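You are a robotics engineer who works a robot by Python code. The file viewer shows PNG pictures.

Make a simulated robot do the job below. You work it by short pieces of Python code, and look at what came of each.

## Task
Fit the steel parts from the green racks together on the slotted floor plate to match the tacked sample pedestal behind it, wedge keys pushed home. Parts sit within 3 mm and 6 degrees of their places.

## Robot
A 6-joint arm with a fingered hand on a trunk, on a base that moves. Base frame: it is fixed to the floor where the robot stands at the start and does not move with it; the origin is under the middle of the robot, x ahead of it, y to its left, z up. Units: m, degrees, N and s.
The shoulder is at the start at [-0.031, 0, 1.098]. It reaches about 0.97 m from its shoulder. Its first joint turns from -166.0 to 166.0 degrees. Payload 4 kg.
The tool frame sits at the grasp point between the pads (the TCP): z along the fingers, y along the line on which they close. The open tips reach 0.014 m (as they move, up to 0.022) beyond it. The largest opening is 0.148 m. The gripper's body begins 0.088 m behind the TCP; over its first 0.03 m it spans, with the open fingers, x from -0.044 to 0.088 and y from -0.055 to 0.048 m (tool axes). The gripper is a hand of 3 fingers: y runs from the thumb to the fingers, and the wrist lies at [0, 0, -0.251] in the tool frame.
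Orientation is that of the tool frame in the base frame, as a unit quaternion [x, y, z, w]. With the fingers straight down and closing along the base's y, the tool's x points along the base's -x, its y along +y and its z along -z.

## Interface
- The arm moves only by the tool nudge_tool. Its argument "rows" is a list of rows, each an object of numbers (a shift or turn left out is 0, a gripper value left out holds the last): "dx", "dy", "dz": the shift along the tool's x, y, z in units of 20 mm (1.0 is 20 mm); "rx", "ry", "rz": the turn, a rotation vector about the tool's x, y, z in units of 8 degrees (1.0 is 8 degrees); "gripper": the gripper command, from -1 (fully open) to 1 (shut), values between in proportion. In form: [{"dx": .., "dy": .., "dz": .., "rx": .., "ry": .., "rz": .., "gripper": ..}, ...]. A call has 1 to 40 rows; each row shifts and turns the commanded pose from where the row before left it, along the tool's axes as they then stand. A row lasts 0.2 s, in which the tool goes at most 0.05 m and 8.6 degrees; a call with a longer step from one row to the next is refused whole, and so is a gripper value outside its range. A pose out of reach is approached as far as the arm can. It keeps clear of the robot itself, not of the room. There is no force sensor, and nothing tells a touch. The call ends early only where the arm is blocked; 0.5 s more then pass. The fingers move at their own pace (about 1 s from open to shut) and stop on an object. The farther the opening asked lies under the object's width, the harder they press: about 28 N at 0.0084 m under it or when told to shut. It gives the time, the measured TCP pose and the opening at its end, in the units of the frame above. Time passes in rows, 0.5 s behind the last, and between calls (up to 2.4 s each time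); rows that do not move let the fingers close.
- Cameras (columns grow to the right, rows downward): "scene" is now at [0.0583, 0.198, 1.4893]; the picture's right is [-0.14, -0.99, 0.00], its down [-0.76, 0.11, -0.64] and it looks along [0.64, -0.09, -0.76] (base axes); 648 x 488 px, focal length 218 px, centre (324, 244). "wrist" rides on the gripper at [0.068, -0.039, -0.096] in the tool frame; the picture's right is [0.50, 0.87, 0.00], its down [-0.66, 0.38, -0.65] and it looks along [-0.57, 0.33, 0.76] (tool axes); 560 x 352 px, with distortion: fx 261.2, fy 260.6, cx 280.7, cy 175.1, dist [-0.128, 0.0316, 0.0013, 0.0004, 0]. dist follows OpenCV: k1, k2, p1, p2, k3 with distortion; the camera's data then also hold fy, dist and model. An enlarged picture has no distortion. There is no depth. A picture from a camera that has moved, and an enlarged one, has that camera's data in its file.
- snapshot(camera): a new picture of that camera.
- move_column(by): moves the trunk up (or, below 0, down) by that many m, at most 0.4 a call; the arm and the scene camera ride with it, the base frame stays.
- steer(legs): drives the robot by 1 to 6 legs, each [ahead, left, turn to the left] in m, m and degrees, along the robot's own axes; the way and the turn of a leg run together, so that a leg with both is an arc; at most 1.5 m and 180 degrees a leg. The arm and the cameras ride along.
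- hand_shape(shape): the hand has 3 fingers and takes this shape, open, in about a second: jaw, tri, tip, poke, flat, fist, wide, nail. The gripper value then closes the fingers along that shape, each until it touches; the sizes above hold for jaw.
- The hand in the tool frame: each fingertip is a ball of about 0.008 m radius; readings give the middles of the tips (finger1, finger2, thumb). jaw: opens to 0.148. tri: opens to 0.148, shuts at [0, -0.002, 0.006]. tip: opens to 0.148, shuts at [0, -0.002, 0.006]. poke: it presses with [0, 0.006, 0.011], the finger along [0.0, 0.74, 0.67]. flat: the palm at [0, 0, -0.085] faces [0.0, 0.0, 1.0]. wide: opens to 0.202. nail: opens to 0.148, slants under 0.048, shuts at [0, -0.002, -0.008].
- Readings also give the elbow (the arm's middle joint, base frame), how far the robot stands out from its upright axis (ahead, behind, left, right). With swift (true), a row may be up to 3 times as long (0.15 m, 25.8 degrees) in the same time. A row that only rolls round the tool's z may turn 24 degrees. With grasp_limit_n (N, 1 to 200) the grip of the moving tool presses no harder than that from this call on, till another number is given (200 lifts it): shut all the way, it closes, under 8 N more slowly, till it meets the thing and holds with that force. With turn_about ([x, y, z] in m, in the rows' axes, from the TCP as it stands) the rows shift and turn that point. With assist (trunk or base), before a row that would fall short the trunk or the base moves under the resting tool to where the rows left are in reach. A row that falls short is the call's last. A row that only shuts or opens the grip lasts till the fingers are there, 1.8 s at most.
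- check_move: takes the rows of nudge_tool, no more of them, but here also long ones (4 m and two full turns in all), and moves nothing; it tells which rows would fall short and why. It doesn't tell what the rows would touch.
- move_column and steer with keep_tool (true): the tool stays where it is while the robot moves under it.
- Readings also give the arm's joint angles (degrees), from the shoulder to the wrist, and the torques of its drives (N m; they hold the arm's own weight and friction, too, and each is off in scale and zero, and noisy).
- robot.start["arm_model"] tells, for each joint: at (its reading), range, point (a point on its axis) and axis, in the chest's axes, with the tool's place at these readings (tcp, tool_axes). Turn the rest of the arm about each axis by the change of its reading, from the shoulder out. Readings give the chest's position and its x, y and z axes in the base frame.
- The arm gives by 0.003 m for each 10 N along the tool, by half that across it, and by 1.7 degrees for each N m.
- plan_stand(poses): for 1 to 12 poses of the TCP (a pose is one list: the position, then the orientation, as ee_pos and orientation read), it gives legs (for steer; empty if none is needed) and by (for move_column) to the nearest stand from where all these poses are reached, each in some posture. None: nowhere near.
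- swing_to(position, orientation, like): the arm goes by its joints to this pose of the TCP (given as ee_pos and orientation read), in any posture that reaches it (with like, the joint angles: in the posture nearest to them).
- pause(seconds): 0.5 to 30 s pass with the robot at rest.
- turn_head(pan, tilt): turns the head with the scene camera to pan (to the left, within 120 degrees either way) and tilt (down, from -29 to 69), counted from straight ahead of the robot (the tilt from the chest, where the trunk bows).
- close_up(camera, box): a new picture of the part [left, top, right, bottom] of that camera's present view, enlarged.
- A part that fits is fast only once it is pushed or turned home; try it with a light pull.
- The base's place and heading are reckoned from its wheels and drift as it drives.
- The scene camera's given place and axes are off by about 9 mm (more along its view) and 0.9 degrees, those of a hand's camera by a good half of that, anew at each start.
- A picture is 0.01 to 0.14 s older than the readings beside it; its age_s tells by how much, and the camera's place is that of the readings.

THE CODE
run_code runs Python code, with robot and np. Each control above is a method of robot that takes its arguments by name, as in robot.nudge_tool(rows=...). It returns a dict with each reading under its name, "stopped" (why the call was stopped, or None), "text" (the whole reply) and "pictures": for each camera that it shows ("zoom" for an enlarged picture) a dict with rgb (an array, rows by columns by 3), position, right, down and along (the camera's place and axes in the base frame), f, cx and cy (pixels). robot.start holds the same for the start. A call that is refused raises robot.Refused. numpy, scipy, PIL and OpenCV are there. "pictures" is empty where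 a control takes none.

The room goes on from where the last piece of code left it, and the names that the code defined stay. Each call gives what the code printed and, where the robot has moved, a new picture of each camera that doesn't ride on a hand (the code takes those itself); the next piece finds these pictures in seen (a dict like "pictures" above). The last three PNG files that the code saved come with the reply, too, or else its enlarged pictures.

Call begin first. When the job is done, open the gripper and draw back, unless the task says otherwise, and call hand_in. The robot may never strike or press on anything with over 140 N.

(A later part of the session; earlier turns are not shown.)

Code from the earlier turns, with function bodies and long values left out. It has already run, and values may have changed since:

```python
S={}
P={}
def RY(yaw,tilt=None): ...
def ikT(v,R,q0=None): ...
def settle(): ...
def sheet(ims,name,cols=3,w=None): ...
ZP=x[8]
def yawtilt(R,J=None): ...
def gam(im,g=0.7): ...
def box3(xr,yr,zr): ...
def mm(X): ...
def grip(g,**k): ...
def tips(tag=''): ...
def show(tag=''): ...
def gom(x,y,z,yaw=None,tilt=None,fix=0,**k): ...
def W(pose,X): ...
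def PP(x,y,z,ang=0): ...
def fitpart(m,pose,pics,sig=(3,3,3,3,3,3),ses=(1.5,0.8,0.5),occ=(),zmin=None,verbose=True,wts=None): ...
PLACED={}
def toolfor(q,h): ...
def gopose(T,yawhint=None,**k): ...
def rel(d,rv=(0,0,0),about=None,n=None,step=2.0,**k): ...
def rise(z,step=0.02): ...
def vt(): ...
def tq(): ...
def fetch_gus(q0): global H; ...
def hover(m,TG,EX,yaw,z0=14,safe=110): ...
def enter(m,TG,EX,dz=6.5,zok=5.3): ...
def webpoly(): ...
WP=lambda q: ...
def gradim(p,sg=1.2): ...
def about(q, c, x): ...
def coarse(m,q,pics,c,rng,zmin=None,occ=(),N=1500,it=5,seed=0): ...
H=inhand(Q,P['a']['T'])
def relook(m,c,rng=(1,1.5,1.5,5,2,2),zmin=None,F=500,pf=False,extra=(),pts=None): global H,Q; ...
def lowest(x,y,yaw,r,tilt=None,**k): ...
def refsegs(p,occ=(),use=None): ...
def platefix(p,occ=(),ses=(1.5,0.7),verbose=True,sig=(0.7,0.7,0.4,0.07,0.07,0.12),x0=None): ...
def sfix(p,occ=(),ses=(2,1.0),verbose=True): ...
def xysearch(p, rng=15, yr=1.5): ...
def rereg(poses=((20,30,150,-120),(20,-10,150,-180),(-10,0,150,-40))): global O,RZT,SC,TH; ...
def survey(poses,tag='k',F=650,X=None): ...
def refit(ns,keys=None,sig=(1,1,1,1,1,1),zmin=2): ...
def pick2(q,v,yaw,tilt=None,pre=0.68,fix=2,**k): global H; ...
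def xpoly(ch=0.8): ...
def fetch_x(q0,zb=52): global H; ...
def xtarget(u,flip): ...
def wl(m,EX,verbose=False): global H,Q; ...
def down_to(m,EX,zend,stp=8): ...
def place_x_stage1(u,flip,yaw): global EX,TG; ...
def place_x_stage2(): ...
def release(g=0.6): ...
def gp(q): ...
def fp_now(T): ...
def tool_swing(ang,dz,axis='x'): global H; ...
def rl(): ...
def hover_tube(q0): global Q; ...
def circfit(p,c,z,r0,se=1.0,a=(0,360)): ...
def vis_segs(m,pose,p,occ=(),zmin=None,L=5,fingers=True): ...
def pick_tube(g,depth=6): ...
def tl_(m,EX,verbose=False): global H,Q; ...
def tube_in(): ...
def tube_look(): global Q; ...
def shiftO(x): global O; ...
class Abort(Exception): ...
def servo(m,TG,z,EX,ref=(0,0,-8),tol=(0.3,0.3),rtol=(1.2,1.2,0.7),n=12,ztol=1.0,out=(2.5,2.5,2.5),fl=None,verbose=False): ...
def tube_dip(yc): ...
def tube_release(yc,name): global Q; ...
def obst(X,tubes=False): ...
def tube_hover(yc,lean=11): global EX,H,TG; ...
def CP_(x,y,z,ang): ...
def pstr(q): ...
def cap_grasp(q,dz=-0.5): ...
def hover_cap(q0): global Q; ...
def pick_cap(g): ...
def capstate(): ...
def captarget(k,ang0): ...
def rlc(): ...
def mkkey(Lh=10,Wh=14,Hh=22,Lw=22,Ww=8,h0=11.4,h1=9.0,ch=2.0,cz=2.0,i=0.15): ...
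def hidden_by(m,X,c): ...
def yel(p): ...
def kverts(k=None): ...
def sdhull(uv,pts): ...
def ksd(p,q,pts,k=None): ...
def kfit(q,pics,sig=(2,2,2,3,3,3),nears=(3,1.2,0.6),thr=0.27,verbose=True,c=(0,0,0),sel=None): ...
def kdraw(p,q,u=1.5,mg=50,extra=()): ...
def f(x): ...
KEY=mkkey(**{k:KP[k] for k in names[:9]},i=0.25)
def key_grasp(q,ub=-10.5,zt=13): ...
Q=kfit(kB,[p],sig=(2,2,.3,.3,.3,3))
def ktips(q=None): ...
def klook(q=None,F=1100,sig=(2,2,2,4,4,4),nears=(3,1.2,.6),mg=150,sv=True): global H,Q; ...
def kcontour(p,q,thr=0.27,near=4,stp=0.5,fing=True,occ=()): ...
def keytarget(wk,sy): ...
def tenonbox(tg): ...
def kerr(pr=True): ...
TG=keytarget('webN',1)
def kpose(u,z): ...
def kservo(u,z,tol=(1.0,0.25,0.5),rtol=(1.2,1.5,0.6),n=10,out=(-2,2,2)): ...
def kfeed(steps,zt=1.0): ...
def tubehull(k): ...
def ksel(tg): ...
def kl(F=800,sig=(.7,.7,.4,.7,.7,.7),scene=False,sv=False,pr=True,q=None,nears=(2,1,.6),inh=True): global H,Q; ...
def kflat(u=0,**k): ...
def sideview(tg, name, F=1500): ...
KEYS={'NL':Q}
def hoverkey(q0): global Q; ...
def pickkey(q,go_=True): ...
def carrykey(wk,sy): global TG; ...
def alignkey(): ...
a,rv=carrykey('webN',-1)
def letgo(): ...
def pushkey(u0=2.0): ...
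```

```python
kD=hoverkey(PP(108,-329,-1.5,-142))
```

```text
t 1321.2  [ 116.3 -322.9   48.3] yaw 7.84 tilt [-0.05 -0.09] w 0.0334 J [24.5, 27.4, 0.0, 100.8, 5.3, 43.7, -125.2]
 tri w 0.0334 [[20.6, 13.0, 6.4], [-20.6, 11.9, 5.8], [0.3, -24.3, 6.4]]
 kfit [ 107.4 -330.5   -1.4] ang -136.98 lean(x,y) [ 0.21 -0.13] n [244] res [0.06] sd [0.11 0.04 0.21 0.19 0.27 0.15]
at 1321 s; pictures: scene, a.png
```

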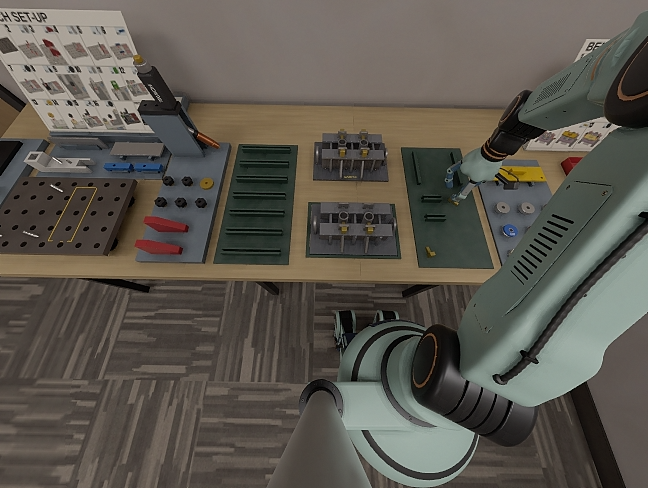

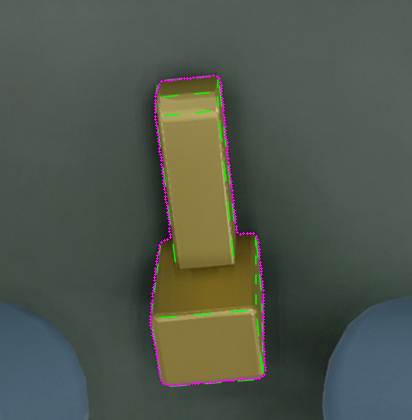

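```python
pickkey(kD)
```

```text
t 1323.8  [ 115.7 -323.7   18.1] yaw 12.89 tilt [ 0.01 -0.06] w 0.0334 J [24.4, 30.5, 0.0, 101.3, 5.7, 40.2, -130.7]
 kfit [ 107.4 -330.3   -1.5] ang -136.92 lean(x,y) [ 0.11 -0.09] n [234] res [0.05] sd [0.13 0.04 0.18 0.2  0.28 0.19]
 tips in key (u,n,z) [[0.8, -20.8, 13.1], [-34.3, 0.9, 13.8], [2.0, 21.7, 13.3]]
 tri w 0.0125 [[12.8, 7.9, 5.3], [-4.4, 2.7, 4.1], [-0.5, -14.4, 4.8]]
 kfit [ 106.2 -330.6   -1.7] ang -137.38 lean(x,y) [-0.92 -2.38] n [184] res [0.04] sd [0.19 0.05 0.3  0.31 0.75 0.24]
 tips in key (u,n,z) [[-4.8, -12.4, 13.4], [-17.2, 0.6, 14.4], [-5.3, 13.5, 14.4]]
 tri w 0.0118 [[12.2, 8.3, 5.5], [-4.0, 2.3, 4.1], [0.1, -12.5, 5.0]]
 kfit [ 106.8 -330.3    6. ] ang -138.11 lean(x,y) [-2.02 -3.29] n [183] res [0.04] sd [0.2  0.05 0.33 0.33 0.76 0.25]
 tips in key (u,n,z) [[-5.3, -12.3, 13.2], [-16.6, 0.8, 14.1], [-5.8, 11.8, 14.1]]
 tri w 0.0116 [[12.2, 8.3, 5.5], [-4.0, 2.3, 4.1], [0.1, -12.5, 5.0]]
 kfit [ 106.9 -330.6   35.7] ang -138.38 lean(x,y) [-3.08 -3.44] n [185] res [0.03] sd [0.19 0.06 0.34 0.45 0.72 0.29]
 tips in key (u,n,z) [[-5.2, -12.4, 13.5], [-16.6, 0.7, 14.2], [-5.8, 11.7, 14.2]]
at 1330 s; pictures: scene, a.png
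```

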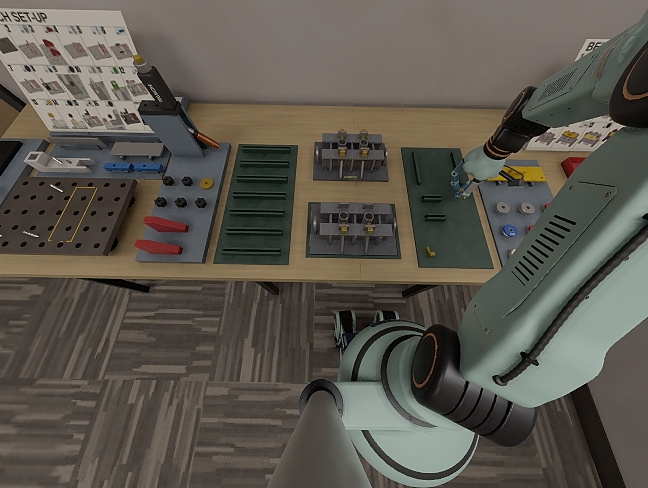

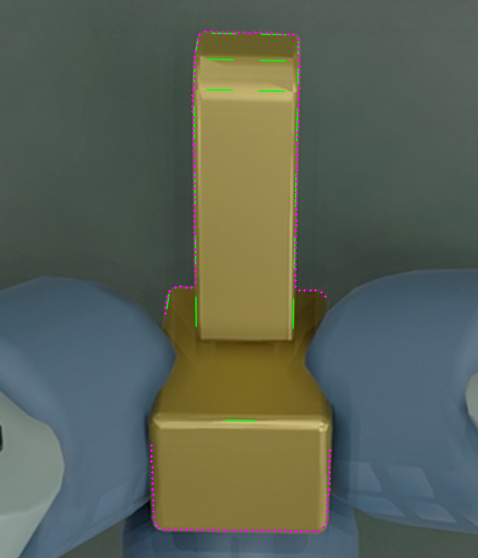

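```python
for k,q_ in KEYS.items(): PLACED['k'+k]=(KEY,q_)
a,rv=carrykey('webF',1)
if abs(a[0,0]+5)<2.5 and np.abs(rv).max()<4: alignkey()
```

```text
[37.8 34.8 66. ] ang 179.84 lean(x,y) [0. 0.]
[ 77.1  33.9 112.6] (np.float64(-28.924846073533924), array([-0.5582,  4.5099,  0.    ])) (array([-19.4,  17.1,   0. , 105.7,  -2.4,  53.3, -39.6]), 0.0)
[77.1 33.9 86.1] (np.float64(-28.924846073533924), array([-0.5582,  4.5099,  0.    ])) (array([-19.2,  19.5,   0. , 107. ,  -2.5,  49.6, -39.6]), 0.0)
 t 1337.2  [ 75.4  34.6 113.8] yaw -28.93 tilt [-0.52  4.43] w 0.0116 J [-19.5, 16.8, 0.0, 106.0, -2.4, 53.2, -39.5]
 tri w 0.0116 [[12.2, 8.3, 5.5], [-4.0, 2.3, 4.1], [0.1, -12.5, 5.0]]
 plate [ 0.21 -0.04 -0.31 -0.06 -0.01  0.02] n 110 res 0.08
 kfit [63.2 35.1 94.6] ang -179.17 lean(x,y) [0.14 0.7 ] n [182] res [0.02] sd [0.17 0.06 0.3  0.47 0.63 0.27]
  nose [-3.41  0.01 28.63] root [-25.41  -0.37  28.57] roll,pitch(down+),yaw [ 0.7  -0.15  0.99] tq [-16.95  -5.45]
 plate [ 0.21 -0.01 -0.33 -0.05 -0.01  0.03] n 107 res 0.07
 kfit [63.2 35.1 94.6] ang -179.19 lean(x,y) [0.05 0.69] n [182] res [0.03] sd [0.17 0.06 0.31 0.47 0.63 0.27]
  nose [-3.4  -0.03 28.61] root [-25.4   -0.4   28.59] roll,pitch(down+),yaw [ 0.69 -0.06  0.97] tq [-16.95  -5.45]
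 plate [ 0.21 -0.18 -0.24 -0.05 -0.   -0.02] n 92 res 0.08
 kfit [64.2 33.8 73.3] ang 179.68 lean(x,y) [0.41 0.34] n [156] res [0.04] sd [0.21 0.06 0.31 0.38 0.47 0.23]
  nose [-4.43  0.86  7.43] root [-26.43   0.92   7.27] roll,pitch(down+),yaw [ 0.35 -0.41 -0.15] tq [-17.52  -5.19]
 kservo 1 True [[-0.8, -0.2, 2.6], [-0.8, -0.2, 0.2]]
  nose [-4.28 -0.18  1.58] root [-26.27  -0.11   1.32] roll,pitch(down+),yaw [ 0.43 -0.7  -0.17] tq [-17.68  -5.14]
 plate [-0.21  0.24 -0.45 -0.04  0.01  0.08] n 94 res 0.07
 kfit [64.1 34.8 67.3] ang 179.71 lean(x,y) [0.63 0.38] n [145] res [0.03] sd [0.21 0.06 0.31 0.38 0.47 0.24]
  nose [-4.28 -0.18  1.56] root [-26.28  -0.13   1.32] roll,pitch(down+),yaw [ 0.38 -0.63 -0.12] tq [-17.68  -5.14]
 tips in key (u,n,z) [[-4.9, -11.3, 15.2], [-16.8, 0.9, 14.9], [-6.3, 12.2, 15.9]]
at 1341 s; pictures: scene, a.png
```

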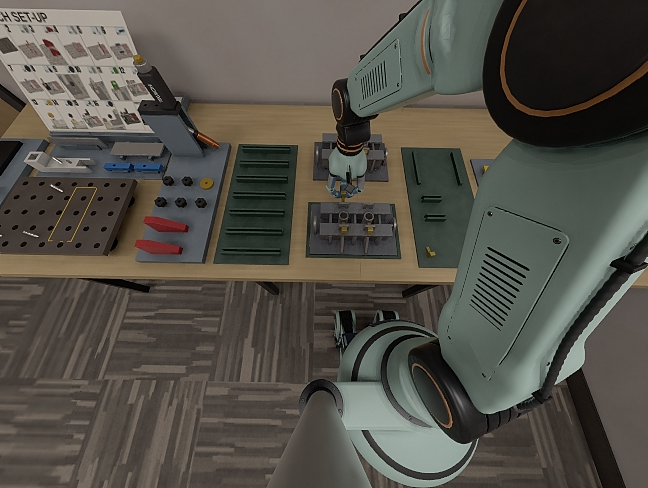

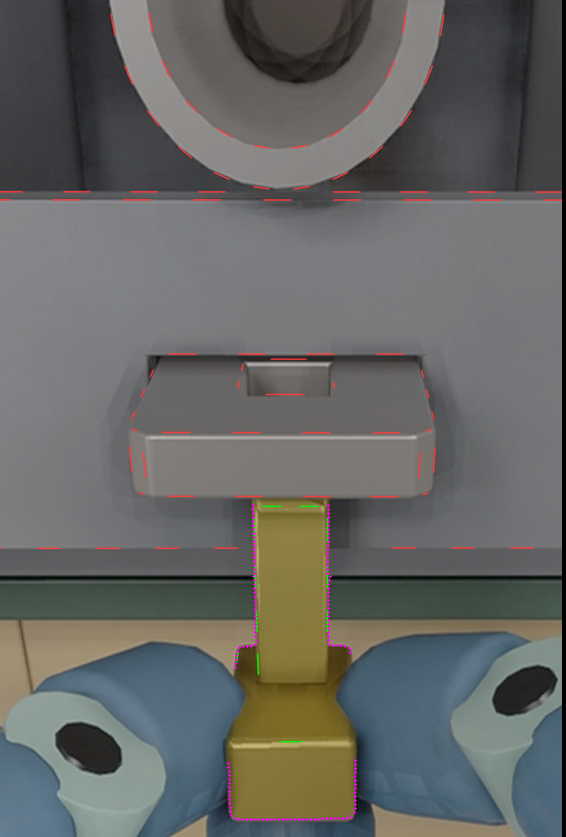

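```python
if kfeed((3,3,3,4,3.5),zt=0.7): letgo();ktips(TG)
else: kl(sv=True)
```

```text
nose [-0.82 -0.72  1.4 ] root [-22.82  -0.66   1.11] roll,pitch(down+),yaw [ 0.39 -0.76 -0.15] tq [-16.84  -5.35]
  nose [ 1.4  -0.68  0.33] root [-20.6   -0.62   0.14] roll,pitch(down+),yaw [ 0.44 -0.51 -0.14] tq [-17.15  -5.33]
  nose [ 4.29  0.59 -0.44] root [-17.71   0.67  -0.61] roll,pitch(down+),yaw [ 0.24 -0.45 -0.21] tq [-16.97  -5.3 ]
  nose [7.57 0.57 1.36] root [-14.43   0.63   1.2 ] roll,pitch(down+),yaw [ 0.06 -0.4  -0.16] tq [-17.07  -5.01]
  nose [11.8  0.6  1.3] root [-10.2    0.49   1.1 ] roll,pitch(down+),yaw [ 0.16 -0.53  0.27] tq [-16.61  -5.17]
  nose [14.09  0.66  0.12] root [-7.91  0.54 -0.16] roll,pitch(down+),yaw [ 0.33 -0.71  0.33] tq [-16.48  -5.18]
 tri w 0.0207 [[16.2, 10.0, 6.2], [-16.5, 8.9, 5.1], [-0.4, -19.4, 6.0]]
[0.09 0.12]
 tri w 0.0447 [[27.8, 16.3, 6.5], [-26.5, 14.6, 5.7], [-0.6, -30.7, 5.6]]
[0.02 0.12]
 plate [-0.08 -0.32 -0.32 -0.07  0.06 -0.02] n 112 res 0.13
 kfit [45.1 34.5 65.9] ang 179.55 lean(x,y) [-0.02  0.02] n [144] res [0.06] sd [0.07 0.05 0.09 0.19 0.1  0.21]
  nose [14.72  0.16 -0.06] root [-7.28  0.27 -0.06] roll,pitch(down+),yaw [ 0.02  0.02 -0.29] tq [-16.59  -5.05]
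 tips in key (u,n,z) [[-6.0, -27.3, 13.8], [-52.3, 1.1, 11.0], [-7.5, 27.6, 14.5]]
at 1353 s; pictures: scene, a.png
```

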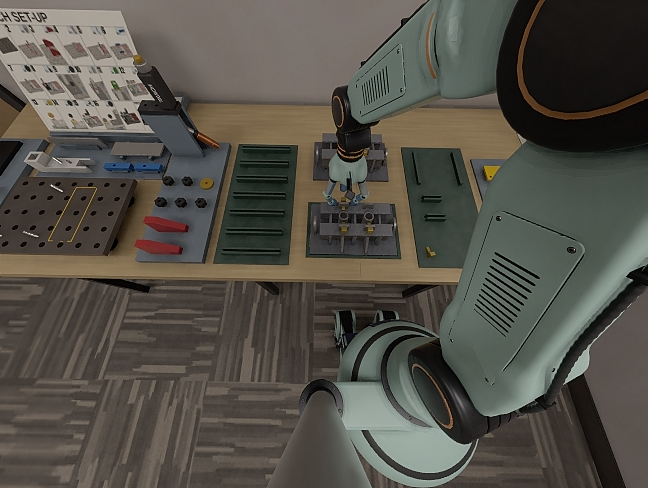

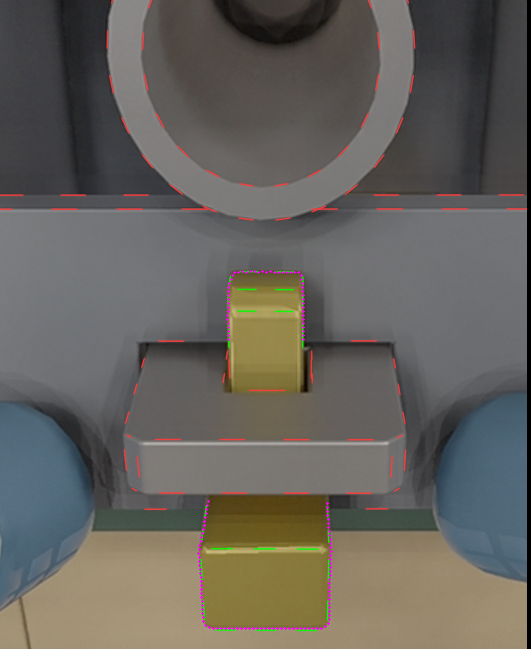

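```python
pushkey();KEYS['FL']=Q;PLACED['kFL']=(KEY,Q);p=sideview(TG,'sv')
```

```text
t 1356.0  [36.  34.7 83.4] yaw -29.89 tilt [0.11 0.21] w 0.0447 J [-21.7, 13.2, 0.0, 118.5, -4.8, 40.3, -34.3]
[1.8  0.21]
 tips in key (u,n,z) [[17.8, -27.9, 11.0], [-28.5, 0.6, 11.6], [16.5, 27.0, 11.8]]
 tips in key (u,n,z) [[13.3, -18.9, 11.5], [-19.8, 0.2, 10.7], [13.2, 20.1, 11.3]]
  nose [22.11  0.21 -0.02] root [ 0.11  0.26 -0.02] roll,pitch(down+),yaw [ 0.02  0.   -0.13] tq [-14.9   -4.85]
 tips in key (u,n,z) [[11.1, -8.6, 14.9], [-15.8, 0.0, 10.6], [9.6, 12.6, 12.4]]
  nose [20.96  0.53 -0.01] root [-1.04  0.4  -0.01] roll,pitch(down+),yaw [-0.   -0.    0.34] tq [-15.58  -4.98]
 tri w 0.0448 [[26.0, 15.4, 4.0], [-26.3, 14.8, 5.7], [-0.7, -29.9, 5.7]]
 plate [ 0.19 -0.07  0.12 -0.06 -0.04  0.04] n 124 res 0.09
 kfit [37.7 34.5 66. ] ang 179.96 lean(x,y) [-0.    0.05] n [93] res [0.03] sd [0.12 0.06 0.1  0.19 0.1  0.25]
  nose [22.12  0.37 -0.01] root [ 0.12  0.32 -0.01] roll,pitch(down+),yaw [0.05 0.   0.12] tq [-15.03  -4.78]
[ 38.1 119.6 233.2]
at 1369 s; pictures: scene, a.png, sv.png
```

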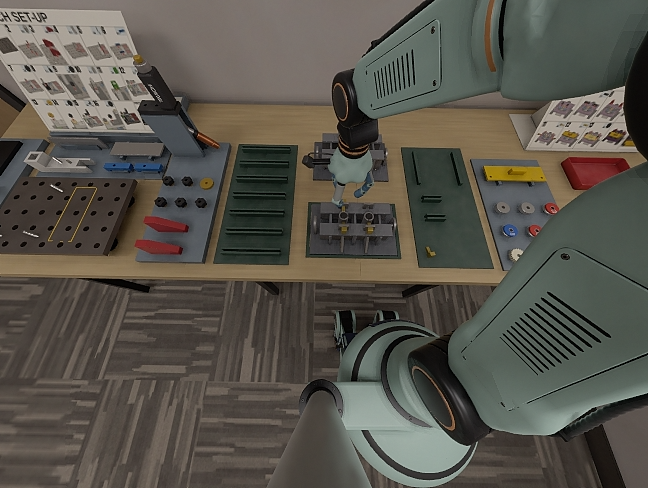

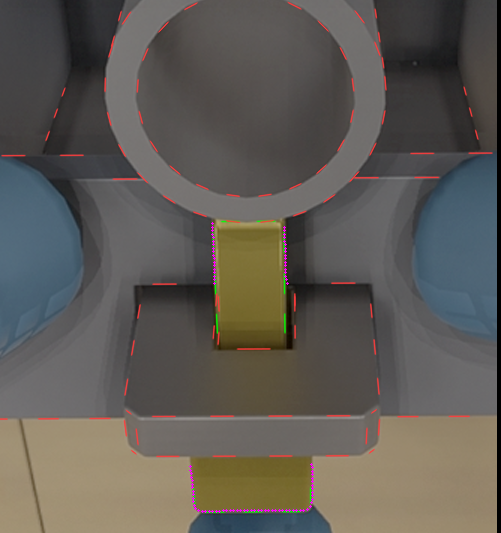

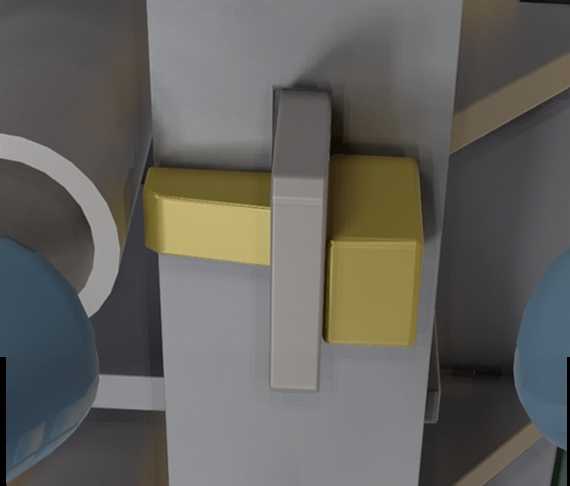

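```python
q0=PP(-79,-225.5,-1.5,9);v,yaw=key_grasp(q0)
js=[ikT(v+[0,0,dz],RY(yaw)) for dz in(0,.03,.13)];print(js)
if max(j[0][3] for j in js)<146.3 and max(j[1] for j in js)<1e-3: kA=hoverkey(q0)
```

```text
[(array([ 22.9,   9.2,   0. , 145.1,  11.3,  17.9,  78.3]), 0.0), (array([ 23.3,   3.6,   0. , 144.3,   8.6,  24.1,  80.8]), 0.0), (array([ 24.6, -11.3,   0. , 138.2,   5.2,  45.1,  83.6]), 0.0)]
 t 1376.5  [ -89.8 -227.2   47.7] yaw -201.00 tilt [-0.17  0.09] w 0.0333 J [23.2, 3.6, 0.0, 144.3, 8.1, 24.2, 81.3]
 tri w 0.0333 [[20.4, 12.4, 6.3], [-20.8, 12.0, 6.2], [0.1, -25.0, 6.1]]
 kfit [ -80.  -224.5   -1.5] ang 10.15 lean(x,y) [0.01 0.02] n [243] res [0.06] sd [0.12 0.04 0.21 0.19 0.27 0.16]
at 1376 s; pictures: scene, a.png
```

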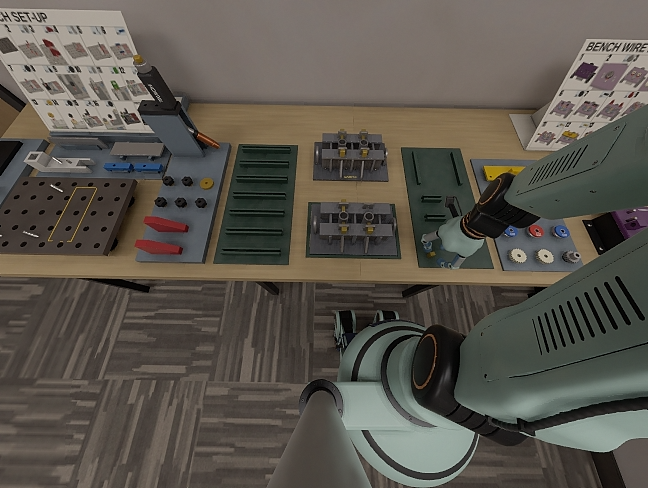

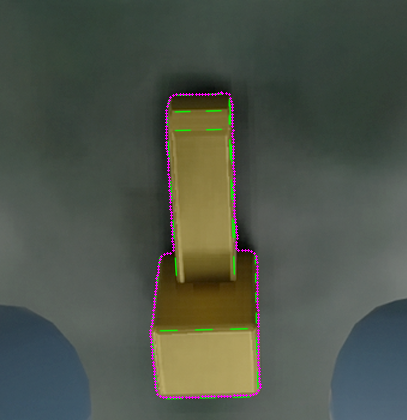

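```python
pickkey(kA)
```

```text
t 1379.4  [ -90.2 -226.7   17.7] yaw -199.47 tilt [-0.16  0.12] w 0.0333 J [22.8, 9.0, 0.0, 145.2, 10.6, 17.9, 77.5]
 kfit [ -79.3 -224.3   -1.9] ang 10.26 lean(x,y) [0.08 0.15] n [235] res [0.06] sd [0.12 0.04 0.18 0.2  0.28 0.2 ]
 tips in key (u,n,z) [[0.4, -21.4, 13.3], [-35.2, -0.6, 13.5], [1.3, 21.2, 13.5]]
 tri w 0.0108 [[11.8, 7.7, 5.1], [-5.4, 3.2, 4.5], [-0.9, -13.5, 5.1]]
 kfit [ -79.9 -226.    -0.9] ang 9.67 lean(x,y) [2.46 2.5 ] n [182] res [0.05] sd [0.21 0.05 0.32 0.4  0.86 0.26]
 tips in key (u,n,z) [[-4.3, -11.9, 12.9], [-17.2, 0.4, 13.3], [-5.1, 12.8, 13.7]]
 tri w 0.0106 [[11.8, 7.7, 5.1], [-5.4, 3.2, 4.5], [-0.9, -13.5, 5.1]]
 kfit [ -79.2 -225.     6.9] ang 9.27 lean(x,y) [4.62 2.32] n [182] res [0.05] sd [0.21 0.06 0.35 0.37 0.81 0.29]
 tips in key (u,n,z) [[-4.4, -12.0, 12.9], [-17.4, 0.2, 12.7], [-5.4, 12.7, 13.4]]
 tri w 0.011 [[11.8, 7.7, 5.1], [-5.4, 3.2, 4.5], [-0.9, -13.5, 5.1]]
 kfit [ -79.2 -224.9   36.6] ang 9.93 lean(x,y) [5.1  0.96] n [182] res [0.05] sd [0.19 0.09 0.35 0.74 0.74 0.44]
 tips in key (u,n,z) [[-4.6, -12.1, 13.3], [-17.3, 0.3, 12.7], [-5.2, 12.7, 13.2]]
at 1385 s; pictures: scene, a.png
```

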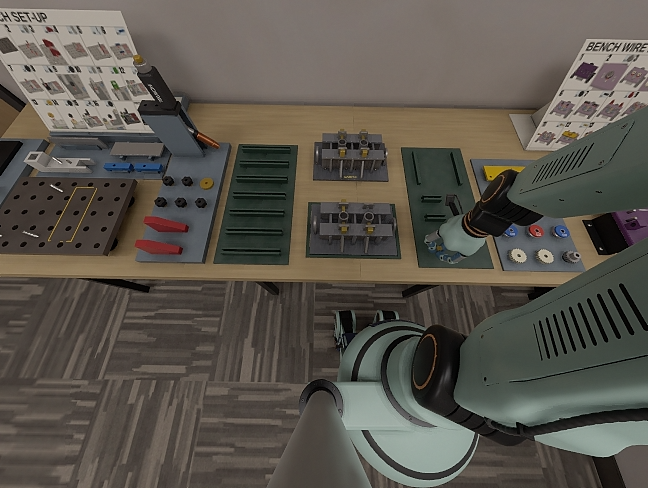

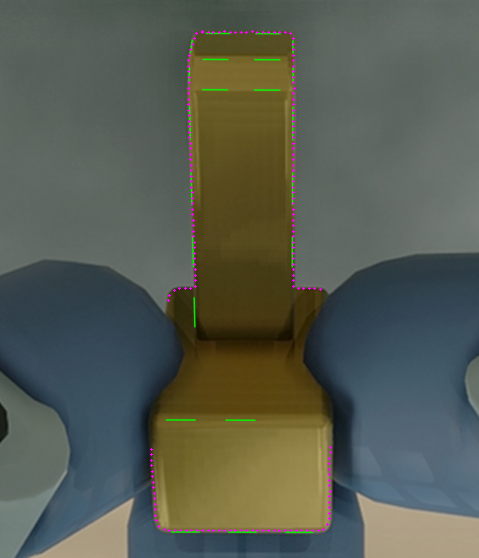

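```python
a,rv=carrykey('webF',-1)
if abs(a[0,0]+5)<2.5 and np.abs(rv).max()<4: alignkey()
```

```text
[ 37.6 -35.2  66. ] ang 179.84 lean(x,y) [0. 0.]
[ 76.1 -35.8 111.8] (np.float64(-29.545499729482856), array([0.1005, 5.0603, 0.    ])) (array([-10.4,  14.7,   0. , 109.4,  -0.7,  52.1, -49. ]), 0.0)
[ 76.1 -35.8  85.3] (np.float64(-29.545499729482856), array([0.1005, 5.0603, 0.    ])) (array([-10.3,  17.2,   0. , 110.6,  -0.7,  48.4, -49.1]), 0.0)
 t 1395.1  [ 75.9 -35.8 111.5] yaw -29.61 tilt [0.34 4.89] w 0.0113 J [-10.2, 14.6, 0.0, 109.5, -0.4, 51.9, -49.3]
 tri w 0.0113 [[12.1, 6.7, 4.2], [-5.3, 2.6, 4.4], [-0.9, -13.5, 5.1]]
 plate [ 0.21  0.08 -0.02 -0.04 -0.06  0.01] n 103 res 0.07
 kfit [ 64.1 -35.3  93.7] ang -179.44 lean(x,y) [ 1.33 -0.01] n [177] res [0.03] sd [0.16 0.05 0.3  0.31 0.65 0.24]
  nose [-4.55  0.29 28.17] root [-26.54   0.02  27.66] roll,pitch(down+),yaw [-0.01 -1.33  0.72] tq [-16.47  -5.38]
 plate [ 0.21  0.06 -0.   -0.04 -0.06  0.  ] n 104 res 0.07
 kfit [ 64.1 -35.3  93.6] ang -179.47 lean(x,y) [ 1.65 -0.02] n [177] res [0.02] sd [0.17 0.05 0.29 0.31 0.66 0.25]
  nose [-4.55  0.3  28.24] root [-26.54   0.04  27.6 ] roll,pitch(down+),yaw [-0.02 -1.65  0.69] tq [-16.47  -5.38]
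 plate [-0.02  0.39  0.03 -0.01 -0.07 -0.02] n 91 res 0.07
 kfit [ 64.4 -36.5  74.2] ang 179.94 lean(x,y) [0.18 0.58] n [152] res [0.03] sd [0.22 0.05 0.31 0.29 0.48 0.23]
  nose [-4.83  1.29  8.26] root [-26.83   1.26   8.19] roll,pitch(down+),yaw [ 0.58 -0.18  0.1 ] tq [-16.91  -5.02]
 kservo 2 True [[-0.8, -0.6, 1.5], [-1.6, -0.1, -0.1], [0.2, 0.1, -0.4]]
  nose [-3.28  0.09  0.91] root [-25.28   0.03   0.79] roll,pitch(down+),yaw [ 0.45 -0.31  0.16] tq [-16.46  -5.18]
 plate [ 0.37 -0.01  0.22 -0.03 -0.07 -0.03] n 98 res 0.09
 kfit [ 62.9 -35.3  66.8] ang -179.99 lean(x,y) [0.38 0.44] n [130] res [0.02] sd [0.22 0.05 0.31 0.3  0.47 0.28]
  nose [-3.28  0.08  0.92] root [-25.28   0.01   0.78] roll,pitch(down+),yaw [ 0.44 -0.38  0.17] tq [-16.46  -5.18]
 tips in key (u,n,z) [[-3.7, -11.4, 14.4], [-16.6, 0.9, 13.4], [-4.7, 12.6, 13.3]]
at 1401 s; pictures: scene, a.png
```

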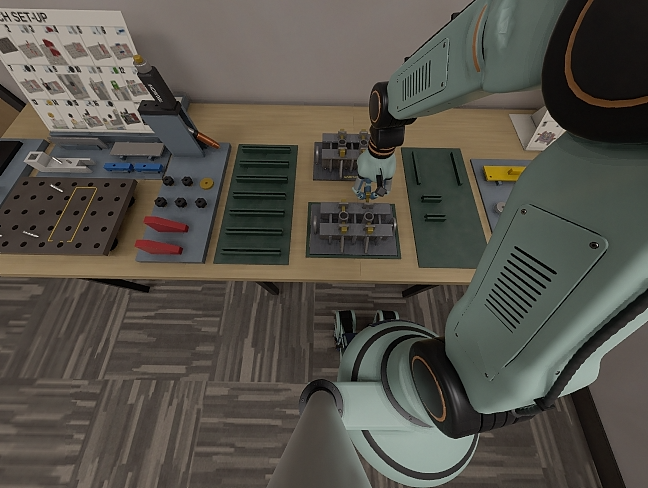

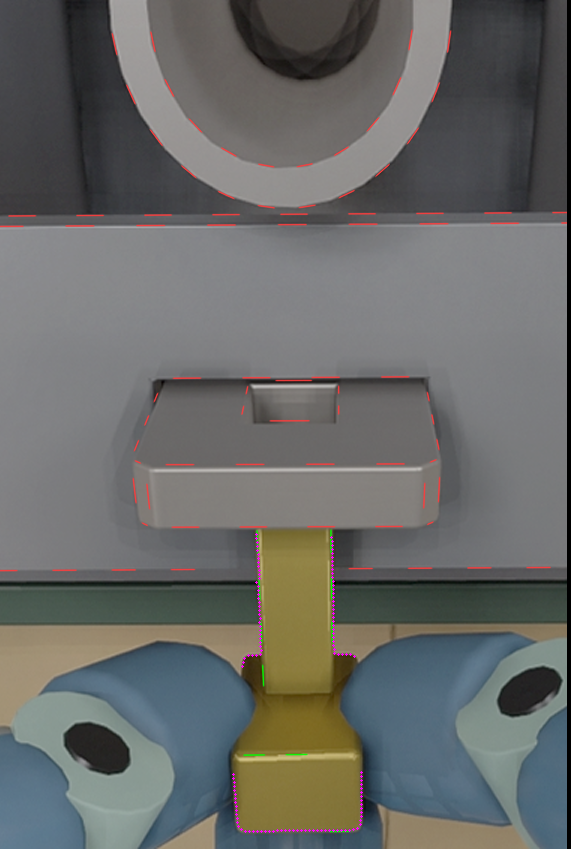

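```python
if kfeed((3,3,3,3,3.5),zt=0.8): letgo();ktips(TG)
else: kl(sv=True)
```

```text
nose [-0.68  0.18  1.29] root [-22.68   0.13   1.13] roll,pitch(down+),yaw [ 0.41 -0.43  0.13] tq [-16.15  -5.2 ]
  nose [2.24 0.25 1.29] root [-19.76   0.2    1.14] roll,pitch(down+),yaw [ 0.49 -0.4   0.12] tq [-15.94  -5.01]
  nose [4.43 0.26 0.52] root [-17.57   0.42   0.59] roll,pitch(down+),yaw [ 0.    0.17 -0.42] tq [-15.87  -5.23]
  nose [8.41 0.4  0.92] root [-13.59   0.72   1.06] roll,pitch(down+),yaw [-0.5   0.35 -0.83] tq [-16.06  -5.01]
  nose [11.91 -0.27  0.58] root [-10.09   0.02   0.72] roll,pitch(down+),yaw [-0.42  0.37 -0.74] tq [-15.81  -5.09]
  nose [13.53 -0.21  0.32] root [-8.46  0.11  0.42] roll,pitch(down+),yaw [-0.29  0.26 -0.84] tq [-15.75  -4.97]
 tri w 0.023 [[16.6, 9.3, 4.6], [-16.7, 9.5, 5.8], [-0.4, -19.4, 5.9]]
[0.26 0.18]
 tri w 0.0467 [[27.0, 14.7, 5.0], [-26.6, 15.4, 5.9], [0.4, -30.5, 5.9]]
[0.  0.1]
 plate [-0.32  0.03 -0.23 -0.01  0.02 -0.04] n 110 res 0.09
 kfit [ 45.1 -35.1  65.9] ang 178.24 lean(x,y) [-0.02 -0.  ] n [142] res [0.06] sd [0.08 0.05 0.09 0.2  0.1  0.2 ]
  nose [14.52 -0.71 -0.07] root [-7.47 -0.1  -0.06] roll,pitch(down+),yaw [-0.    0.02 -1.59] tq [-15.81  -4.99]
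 tips in key (u,n,z) [[-5.0, -25.7, 14.8], [-51.6, 0.5, 11.3], [-5.4, 26.7, 14.0]]
at 1412 s; pictures: scene, a.png
```

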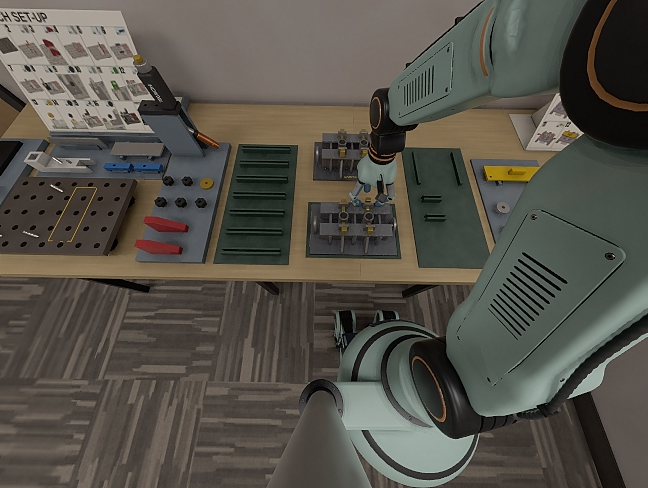

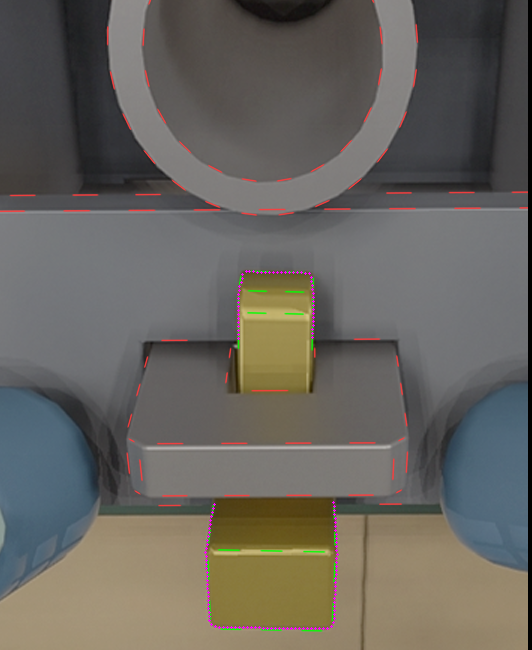

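```python
pushkey();KEYS['FR']=Q;PLACED['kFR']=(KEY,Q);p=sideview(TG,'sv')
```

```text
t 1414.8  [ 35.1 -35.2  83.1] yaw -30.18 tilt [-0.2   0.13] w 0.0467 J [-12.3, 10.4, 0.0, 122.6, -3.3, 38.5, -44.4]
[1.9  0.24]
 tips in key (u,n,z) [[18.5, -26.3, 12.1], [-28.2, -0.0, 11.2], [18.1, 26.2, 11.4]]
 tips in key (u,n,z) [[14.1, -18.7, 11.1], [-20.2, -0.6, 11.0], [14.0, 20.1, 11.5]]
  nose [22.1  -0.22 -0.02] root [ 0.1  -0.16 -0.02] roll,pitch(down+),yaw [ 0.07  0.   -0.17] tq [-14.25  -4.74]
 tips in key (u,n,z) [[8.9, -10.1, 12.4], [-18.9, 1.2, 10.8], [9.4, 13.8, 12.7]]
  nose [20.47  0.3  -0.01] root [-1.53  0.2  -0.01] roll,pitch(down+),yaw [-0.02 -0.    0.25] tq [-15.42  -5.78]
 tri w 0.0446 [[27.0, 15.0, 6.2], [-26.5, 14.9, 5.5], [0.2, -30.1, 5.5]]
 plate [ 0.1   0.31  0.06  0.1  -0.05  0.1 ] n 121 res 0.11
 kfit [ 37.5 -35.4  66. ] ang -179.98 lean(x,y) [-0.    0.07] n [96] res [0.03] sd [0.13 0.06 0.1  0.19 0.1  0.24]
  nose [22.07  0.25 -0.01] root [ 0.07  0.18 -0.01] roll,pitch(down+),yaw [0.07 0.   0.18] tq [-14.33  -4.59]
[ 36.7  48.3 233.2]
at 1429 s; pictures: scene, a.png, sv.png
```

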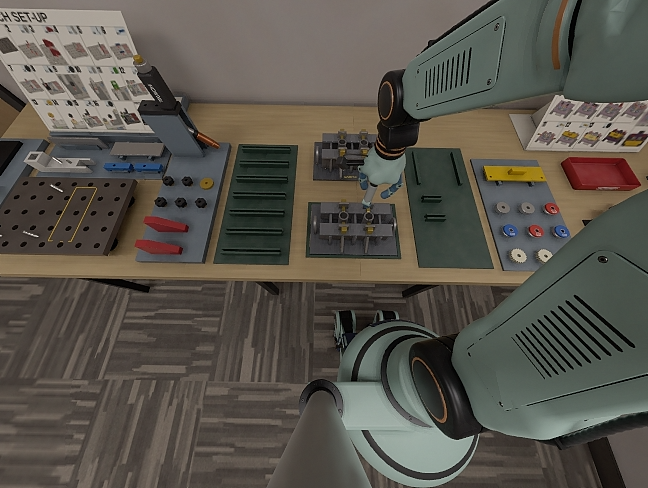

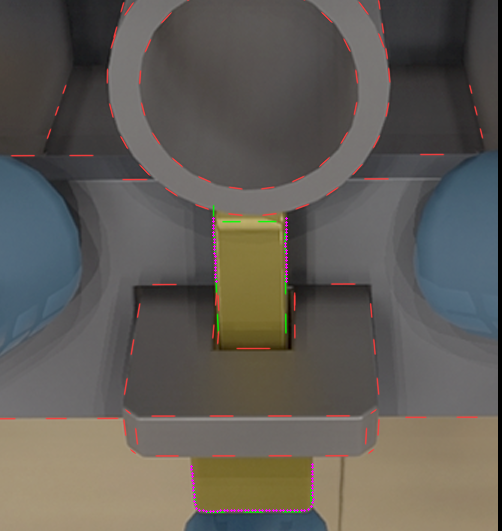

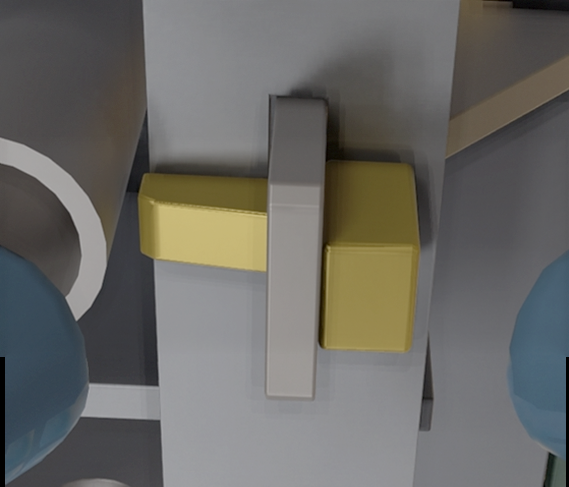

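```python
rise(160);grip(-1)
X0=box3((-.085,.085),(-.125,.125),(ZP,ZP+.09))
poses=[(0,0,165,-30),(0,0,165,-117),(0,0,165,-210),(0,0,165,63)]
ns=survey(poses,'fin',F=450,X=X0)
ns2=survey([(x+270,y,z,a) for x,y,z,a in poses[::-1]],'smp',F=450,X=X0+[.27,0,0])[::-1]
for i in (0,1):
    sheet([gam(P[n]['rgb']) for n in (ns[2*i],ns2[2*i],ns[2*i+1],ns2[2*i+1])],'cmp%d.png'%i,cols=2)
```

```text
at 1470 s; pictures: scene, cmp0.png, cmp1.png
```

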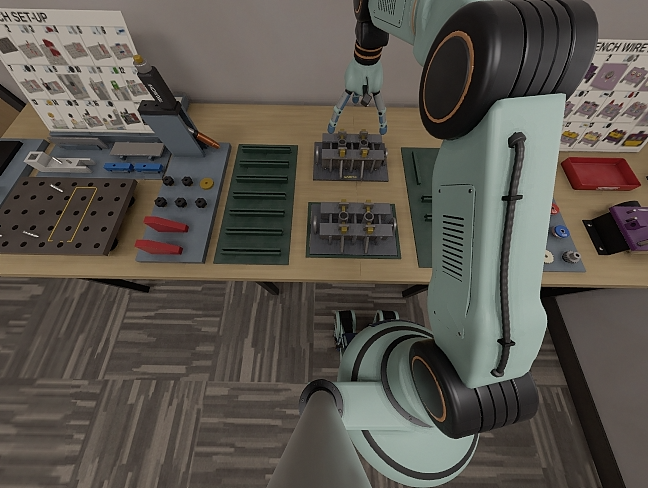

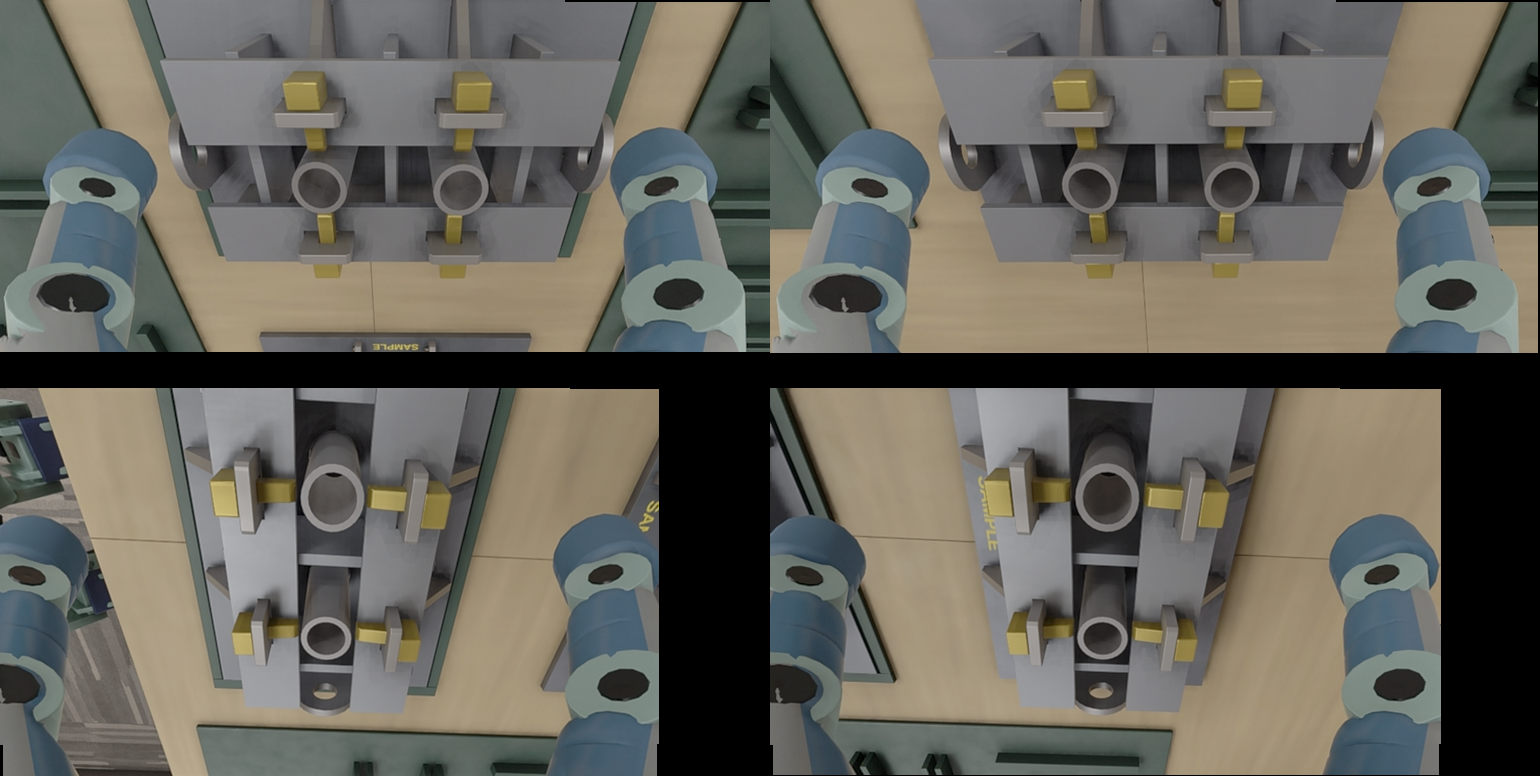

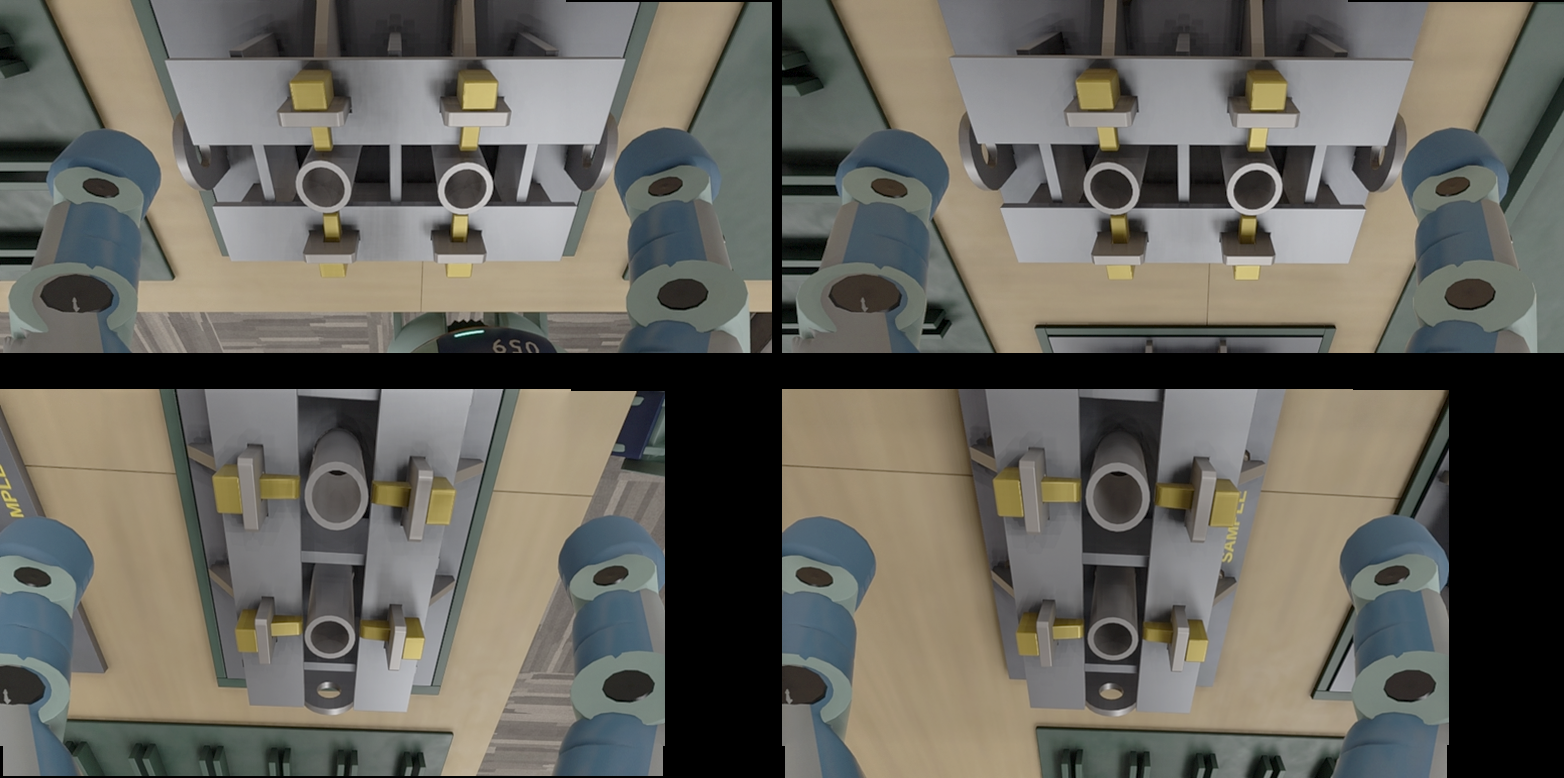

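```python
ns3=survey([(100,0,150,-210),(-70,0,150,-30),(0,90,150,-117),(0,-90,150,63)],'fl',F=450,X=X0)
old={k:v[1] for k,v in PLACED.items()}
USE=['g','lug']
allp=ns+ns3
for n in allp: platefix(n,sig=(1.5,1.5,1,.1,.1,.15))
refit(allp,[k for k in PLACED if not k.startswith('k')])
for k,(wk,sy) in dict(NL=('webN',1),NR=('webN',-1),FL=('webF',1),FR=('webF',-1)).items():
    TG=keytarget(wk,sy);Q=fitpart(KEY,PLACED['k'+k][1],ns,sig=(1,1,1,1,1,1),occ=[v for k2,v in PLACED.items() if k2!='k'+k],ses=(1.0,0.6,0.4));print(k,end='');kerr()
sheet([gam(P[n]['rgb']) for n in ns3],'low.png',cols=2)
```

```text
plate [ 0.29  0.29  0.18 -0.03 -0.01  0.07] n 68 res 0.11
 plate [-0.18  0.08  0.2   0.05  0.02 -0.1 ] n 69 res 0.09
 plate [ 0.05  0.34  0.28  0.05 -0.   -0.01] n 74 res 0.2
 plate [ 0.13  0.06 -0.2   0.07 -0.04  0.05] n 65 res 0.1
 plate [-0.72  0.46 -0.13  0.01  0.05 -0.03] n 87 res 0.1
 plate [ 0.33 -0.03 -0.03  0.01 -0.01  0.03] n 80 res 0.09
 plate [-0.06 -0.3   0.11  0.07 -0.09 -0.03] n 84 res 0.16
 plate [ 0.2   0.96  0.09 -0.16 -0.02 -0.05] n 86 res 0.12
lugL fit [  0.4 115.7  -0.3] ang -0.81 lean(x,y) [0.28 0.12] n [29, 33, 28, 22, 23, 45, 9] res [0.2, 0.16, 0.13, 0.17, 0.14, 0.11, 0.4] sd [0.16 0.09 0.05 0.12 0.33 0.12]
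lugR fit [  -0.3 -115.7   -0.1] ang -0.22 lean(x,y) [-0.34 -0.17] n [33, 30, 28, 23, 19, 8, 45] res [0.12, 0.13, 0.15, 0.15, 0.18, 0.38, 0.16] sd [0.14 0.09 0.06 0.12 0.3  0.12]
gFR fit [ 56.4 -35.7  -0.1] ang 179.84 lean(x,y) [-0.28  0.02] n [16, 10, 16, 33, 14, 14] res [0.06, 0.08, 0.14, 0.1, 0.17, 0.13] sd [0.11 0.11 0.13 0.18 0.23 0.19]
gFL fit [56.7 34.5 -0.2] ang 179.47 lean(x,y) [-0.53 -0.18] n [16, 10, 14, 33, 14, 14] res [0.05, 0.03, 0.14, 0.08, 0.03, 0.09] sd [0.13 0.11 0.14 0.18 0.24 0.18]
gNR fit [-56.1 -35.1   0. ] ang -0.13 lean(x,y) [0.25 0.04] n [10, 14, 15, 30, 13, 14] res [0.13, 0.05, 0.1, 0.07, 0.12, 0.06] sd [0.12 0.1  0.15 0.18 0.25 0.18]
gNL fit [-55.9  34.8  -0.3] ang -0.16 lean(x,y) [ 0.27 -0.08] n [10, 13, 14, 30, 14, 13] res [0.08, 0.1, 0.06, 0.04, 0.08, 0.05] sd [0.12 0.1  0.15 0.18 0.27 0.18]
webF fit [34.8 -0.6 -0.2] ang 89.92 lean(x,y) [-0.01  0.05] n [87, 74, 68, 72, 86, 102, 86, 83] res [0.25, 0.17, 0.34, 0.19, 0.2, 0.35, 0.1, 0.2] sd [0.05 0.05 0.04 0.04 0.04 0.02]
webN fit [-34.5   0.2  -0.1] ang 89.95 lean(x,y) [-0.14  0.13] n [65, 77, 83, 78, 103, 74, 89, 91] res [0.17, 0.25, 0.31, 0.25, 0.21, 0.3, 0.21, 0.21] sd [0.06 0.05 0.04 0.04 0.04 0.02]
xL fit [-0.2 69.3 -0.8] ang -179.89 lean(x,y) [0.03 0.48] n [38, 7, 38, 14, 37, 40, 15, 4] res [0.37, 0.19, 0.14, 0.11, 0.17, 0.13, 0.08, 0.07] sd [0.07 0.07 0.06 0.07 0.09 0.05]
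xR fit [  0.2 -69.5  -0.7] ang -0.28 lean(x,y) [ 0.23 -0.53] n [37, 15, 27, 7, 37, 41, 5, 14] res [0.06, 0.08, 0.31, 0.29, 0.11, 0.08, 0.1, 0.08] sd [0.09 0.07 0.06 0.07 0.1  0.05]
xC fit [ 0.3  0.3 -0.8] ang 179.58 lean(x,y) [-0.13 -0.53] n [13, 14, 13, 15, 33, 33, 14, 14] res [0.06, 0.02, 0.09, 0.15, 0.17, 0.21, 0.1, 0.15] sd [0.24 0.09 0.06 0.09 0.22 0.05]
tL fit [ 0.7 34.7 -5. ] ang -0.01 lean(x,y) [-0.    0.08] n [62, 65, 62, 68, 52, 53, 67, 61] res [0.07, 0.11, 0.14, 0.14, 0.09, 0.21, 0.12, 0.22] sd [0.06 0.08 0.03 0.06 0.04 1.  ]
tR fit [ -0.5 -34.6  -4.9] ang 0.04 lean(x,y) [ 0.04 -0.12] n [60, 69, 62, 70, 53, 54, 62, 68] res [0.09, 0.11, 0.1, 0.21, 0.15, 0.12, 0.18, 0.16] sd [0.06 0.08 0.03 0.06 0.04 1.  ]
capF fit [34.5 -0.9 63.1] ang 90.03 lean(x,y) [-0.1   0.08] n [111, 100, 129, 95, 125, 105, 121, 131] res [0.11, 0.2, 0.27, 0.1, 0.13, 0.18, 0.21, 0.24] sd [0.03 0.02 0.01 0.08 0.01 0.02]
capN fit [-34.4   0.5  63.2] ang -90.08 lean(x,y) [0.15 0.12] n [119, 102, 108, 105, 100, 127, 133, 126] res [0.1, 0.2, 0.16, 0.13, 0.12, 0.16, 0.17, 0.24] sd [0.03 0.02 0.01 0.09 0.01 0.02]
 fit [-37.6  34.8  65.4] ang 0.23 lean(x,y) [0.16 0.25] n [35, 30, 17, 30] res [0.1, 0.13, 0.17, 0.22] sd [0.06 0.07 0.1  0.26 0.24 0.18]
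NL  nose [22.04 -0.48 -0.67] root [ 0.04 -0.59 -0.61] roll,pitch(down+),yaw [-0.25  0.16  0.28] tq [-10.67  -5.58]
 fit [-37.7 -35.   65.2] ang -0.28 lean(x,y) [ 0.07 -0.38] n [32, 26, 15, 25] res [0.12, 0.12, 0.22, 0.1] sd [0.07 0.08 0.1  0.3  0.25 0.19]
NR  nose [21.99 -0.49 -0.78] root [-0.01 -0.4  -0.75] roll,pitch(down+),yaw [ 0.38  0.07 -0.23] tq [-10.67  -5.58]
 fit [37.8 34.1 65.5] ang -179.91 lean(x,y) [ 0.15 -0.25] n [17, 33, 37, 34] res [0.14, 0.13, 0.12, 0.14] sd [0.06 0.06 0.09 0.25 0.22 0.17]
FL  nose [22.08  0.39 -0.47] root [ 0.08  0.33 -0.53] roll,pitch(down+),yaw [-0.25 -0.15  0.17] tq [-10.67  -5.58]
 fit [ 37.8 -35.6  65.3] ang -179.83 lean(x,y) [-0.12 -0.26] n [18, 34, 33, 34] res [0.16, 0.13, 0.16, 0.15] sd [0.06 0.06 0.09 0.25 0.23 0.18]
FR  nose [21.94  0.08 -0.73] root [-0.06 -0.02 -0.68] roll,pitch(down+),yaw [-0.26  0.12  0.24] tq [-10.67  -5.58]
at 1492 s; pictures: scene, low.png
```

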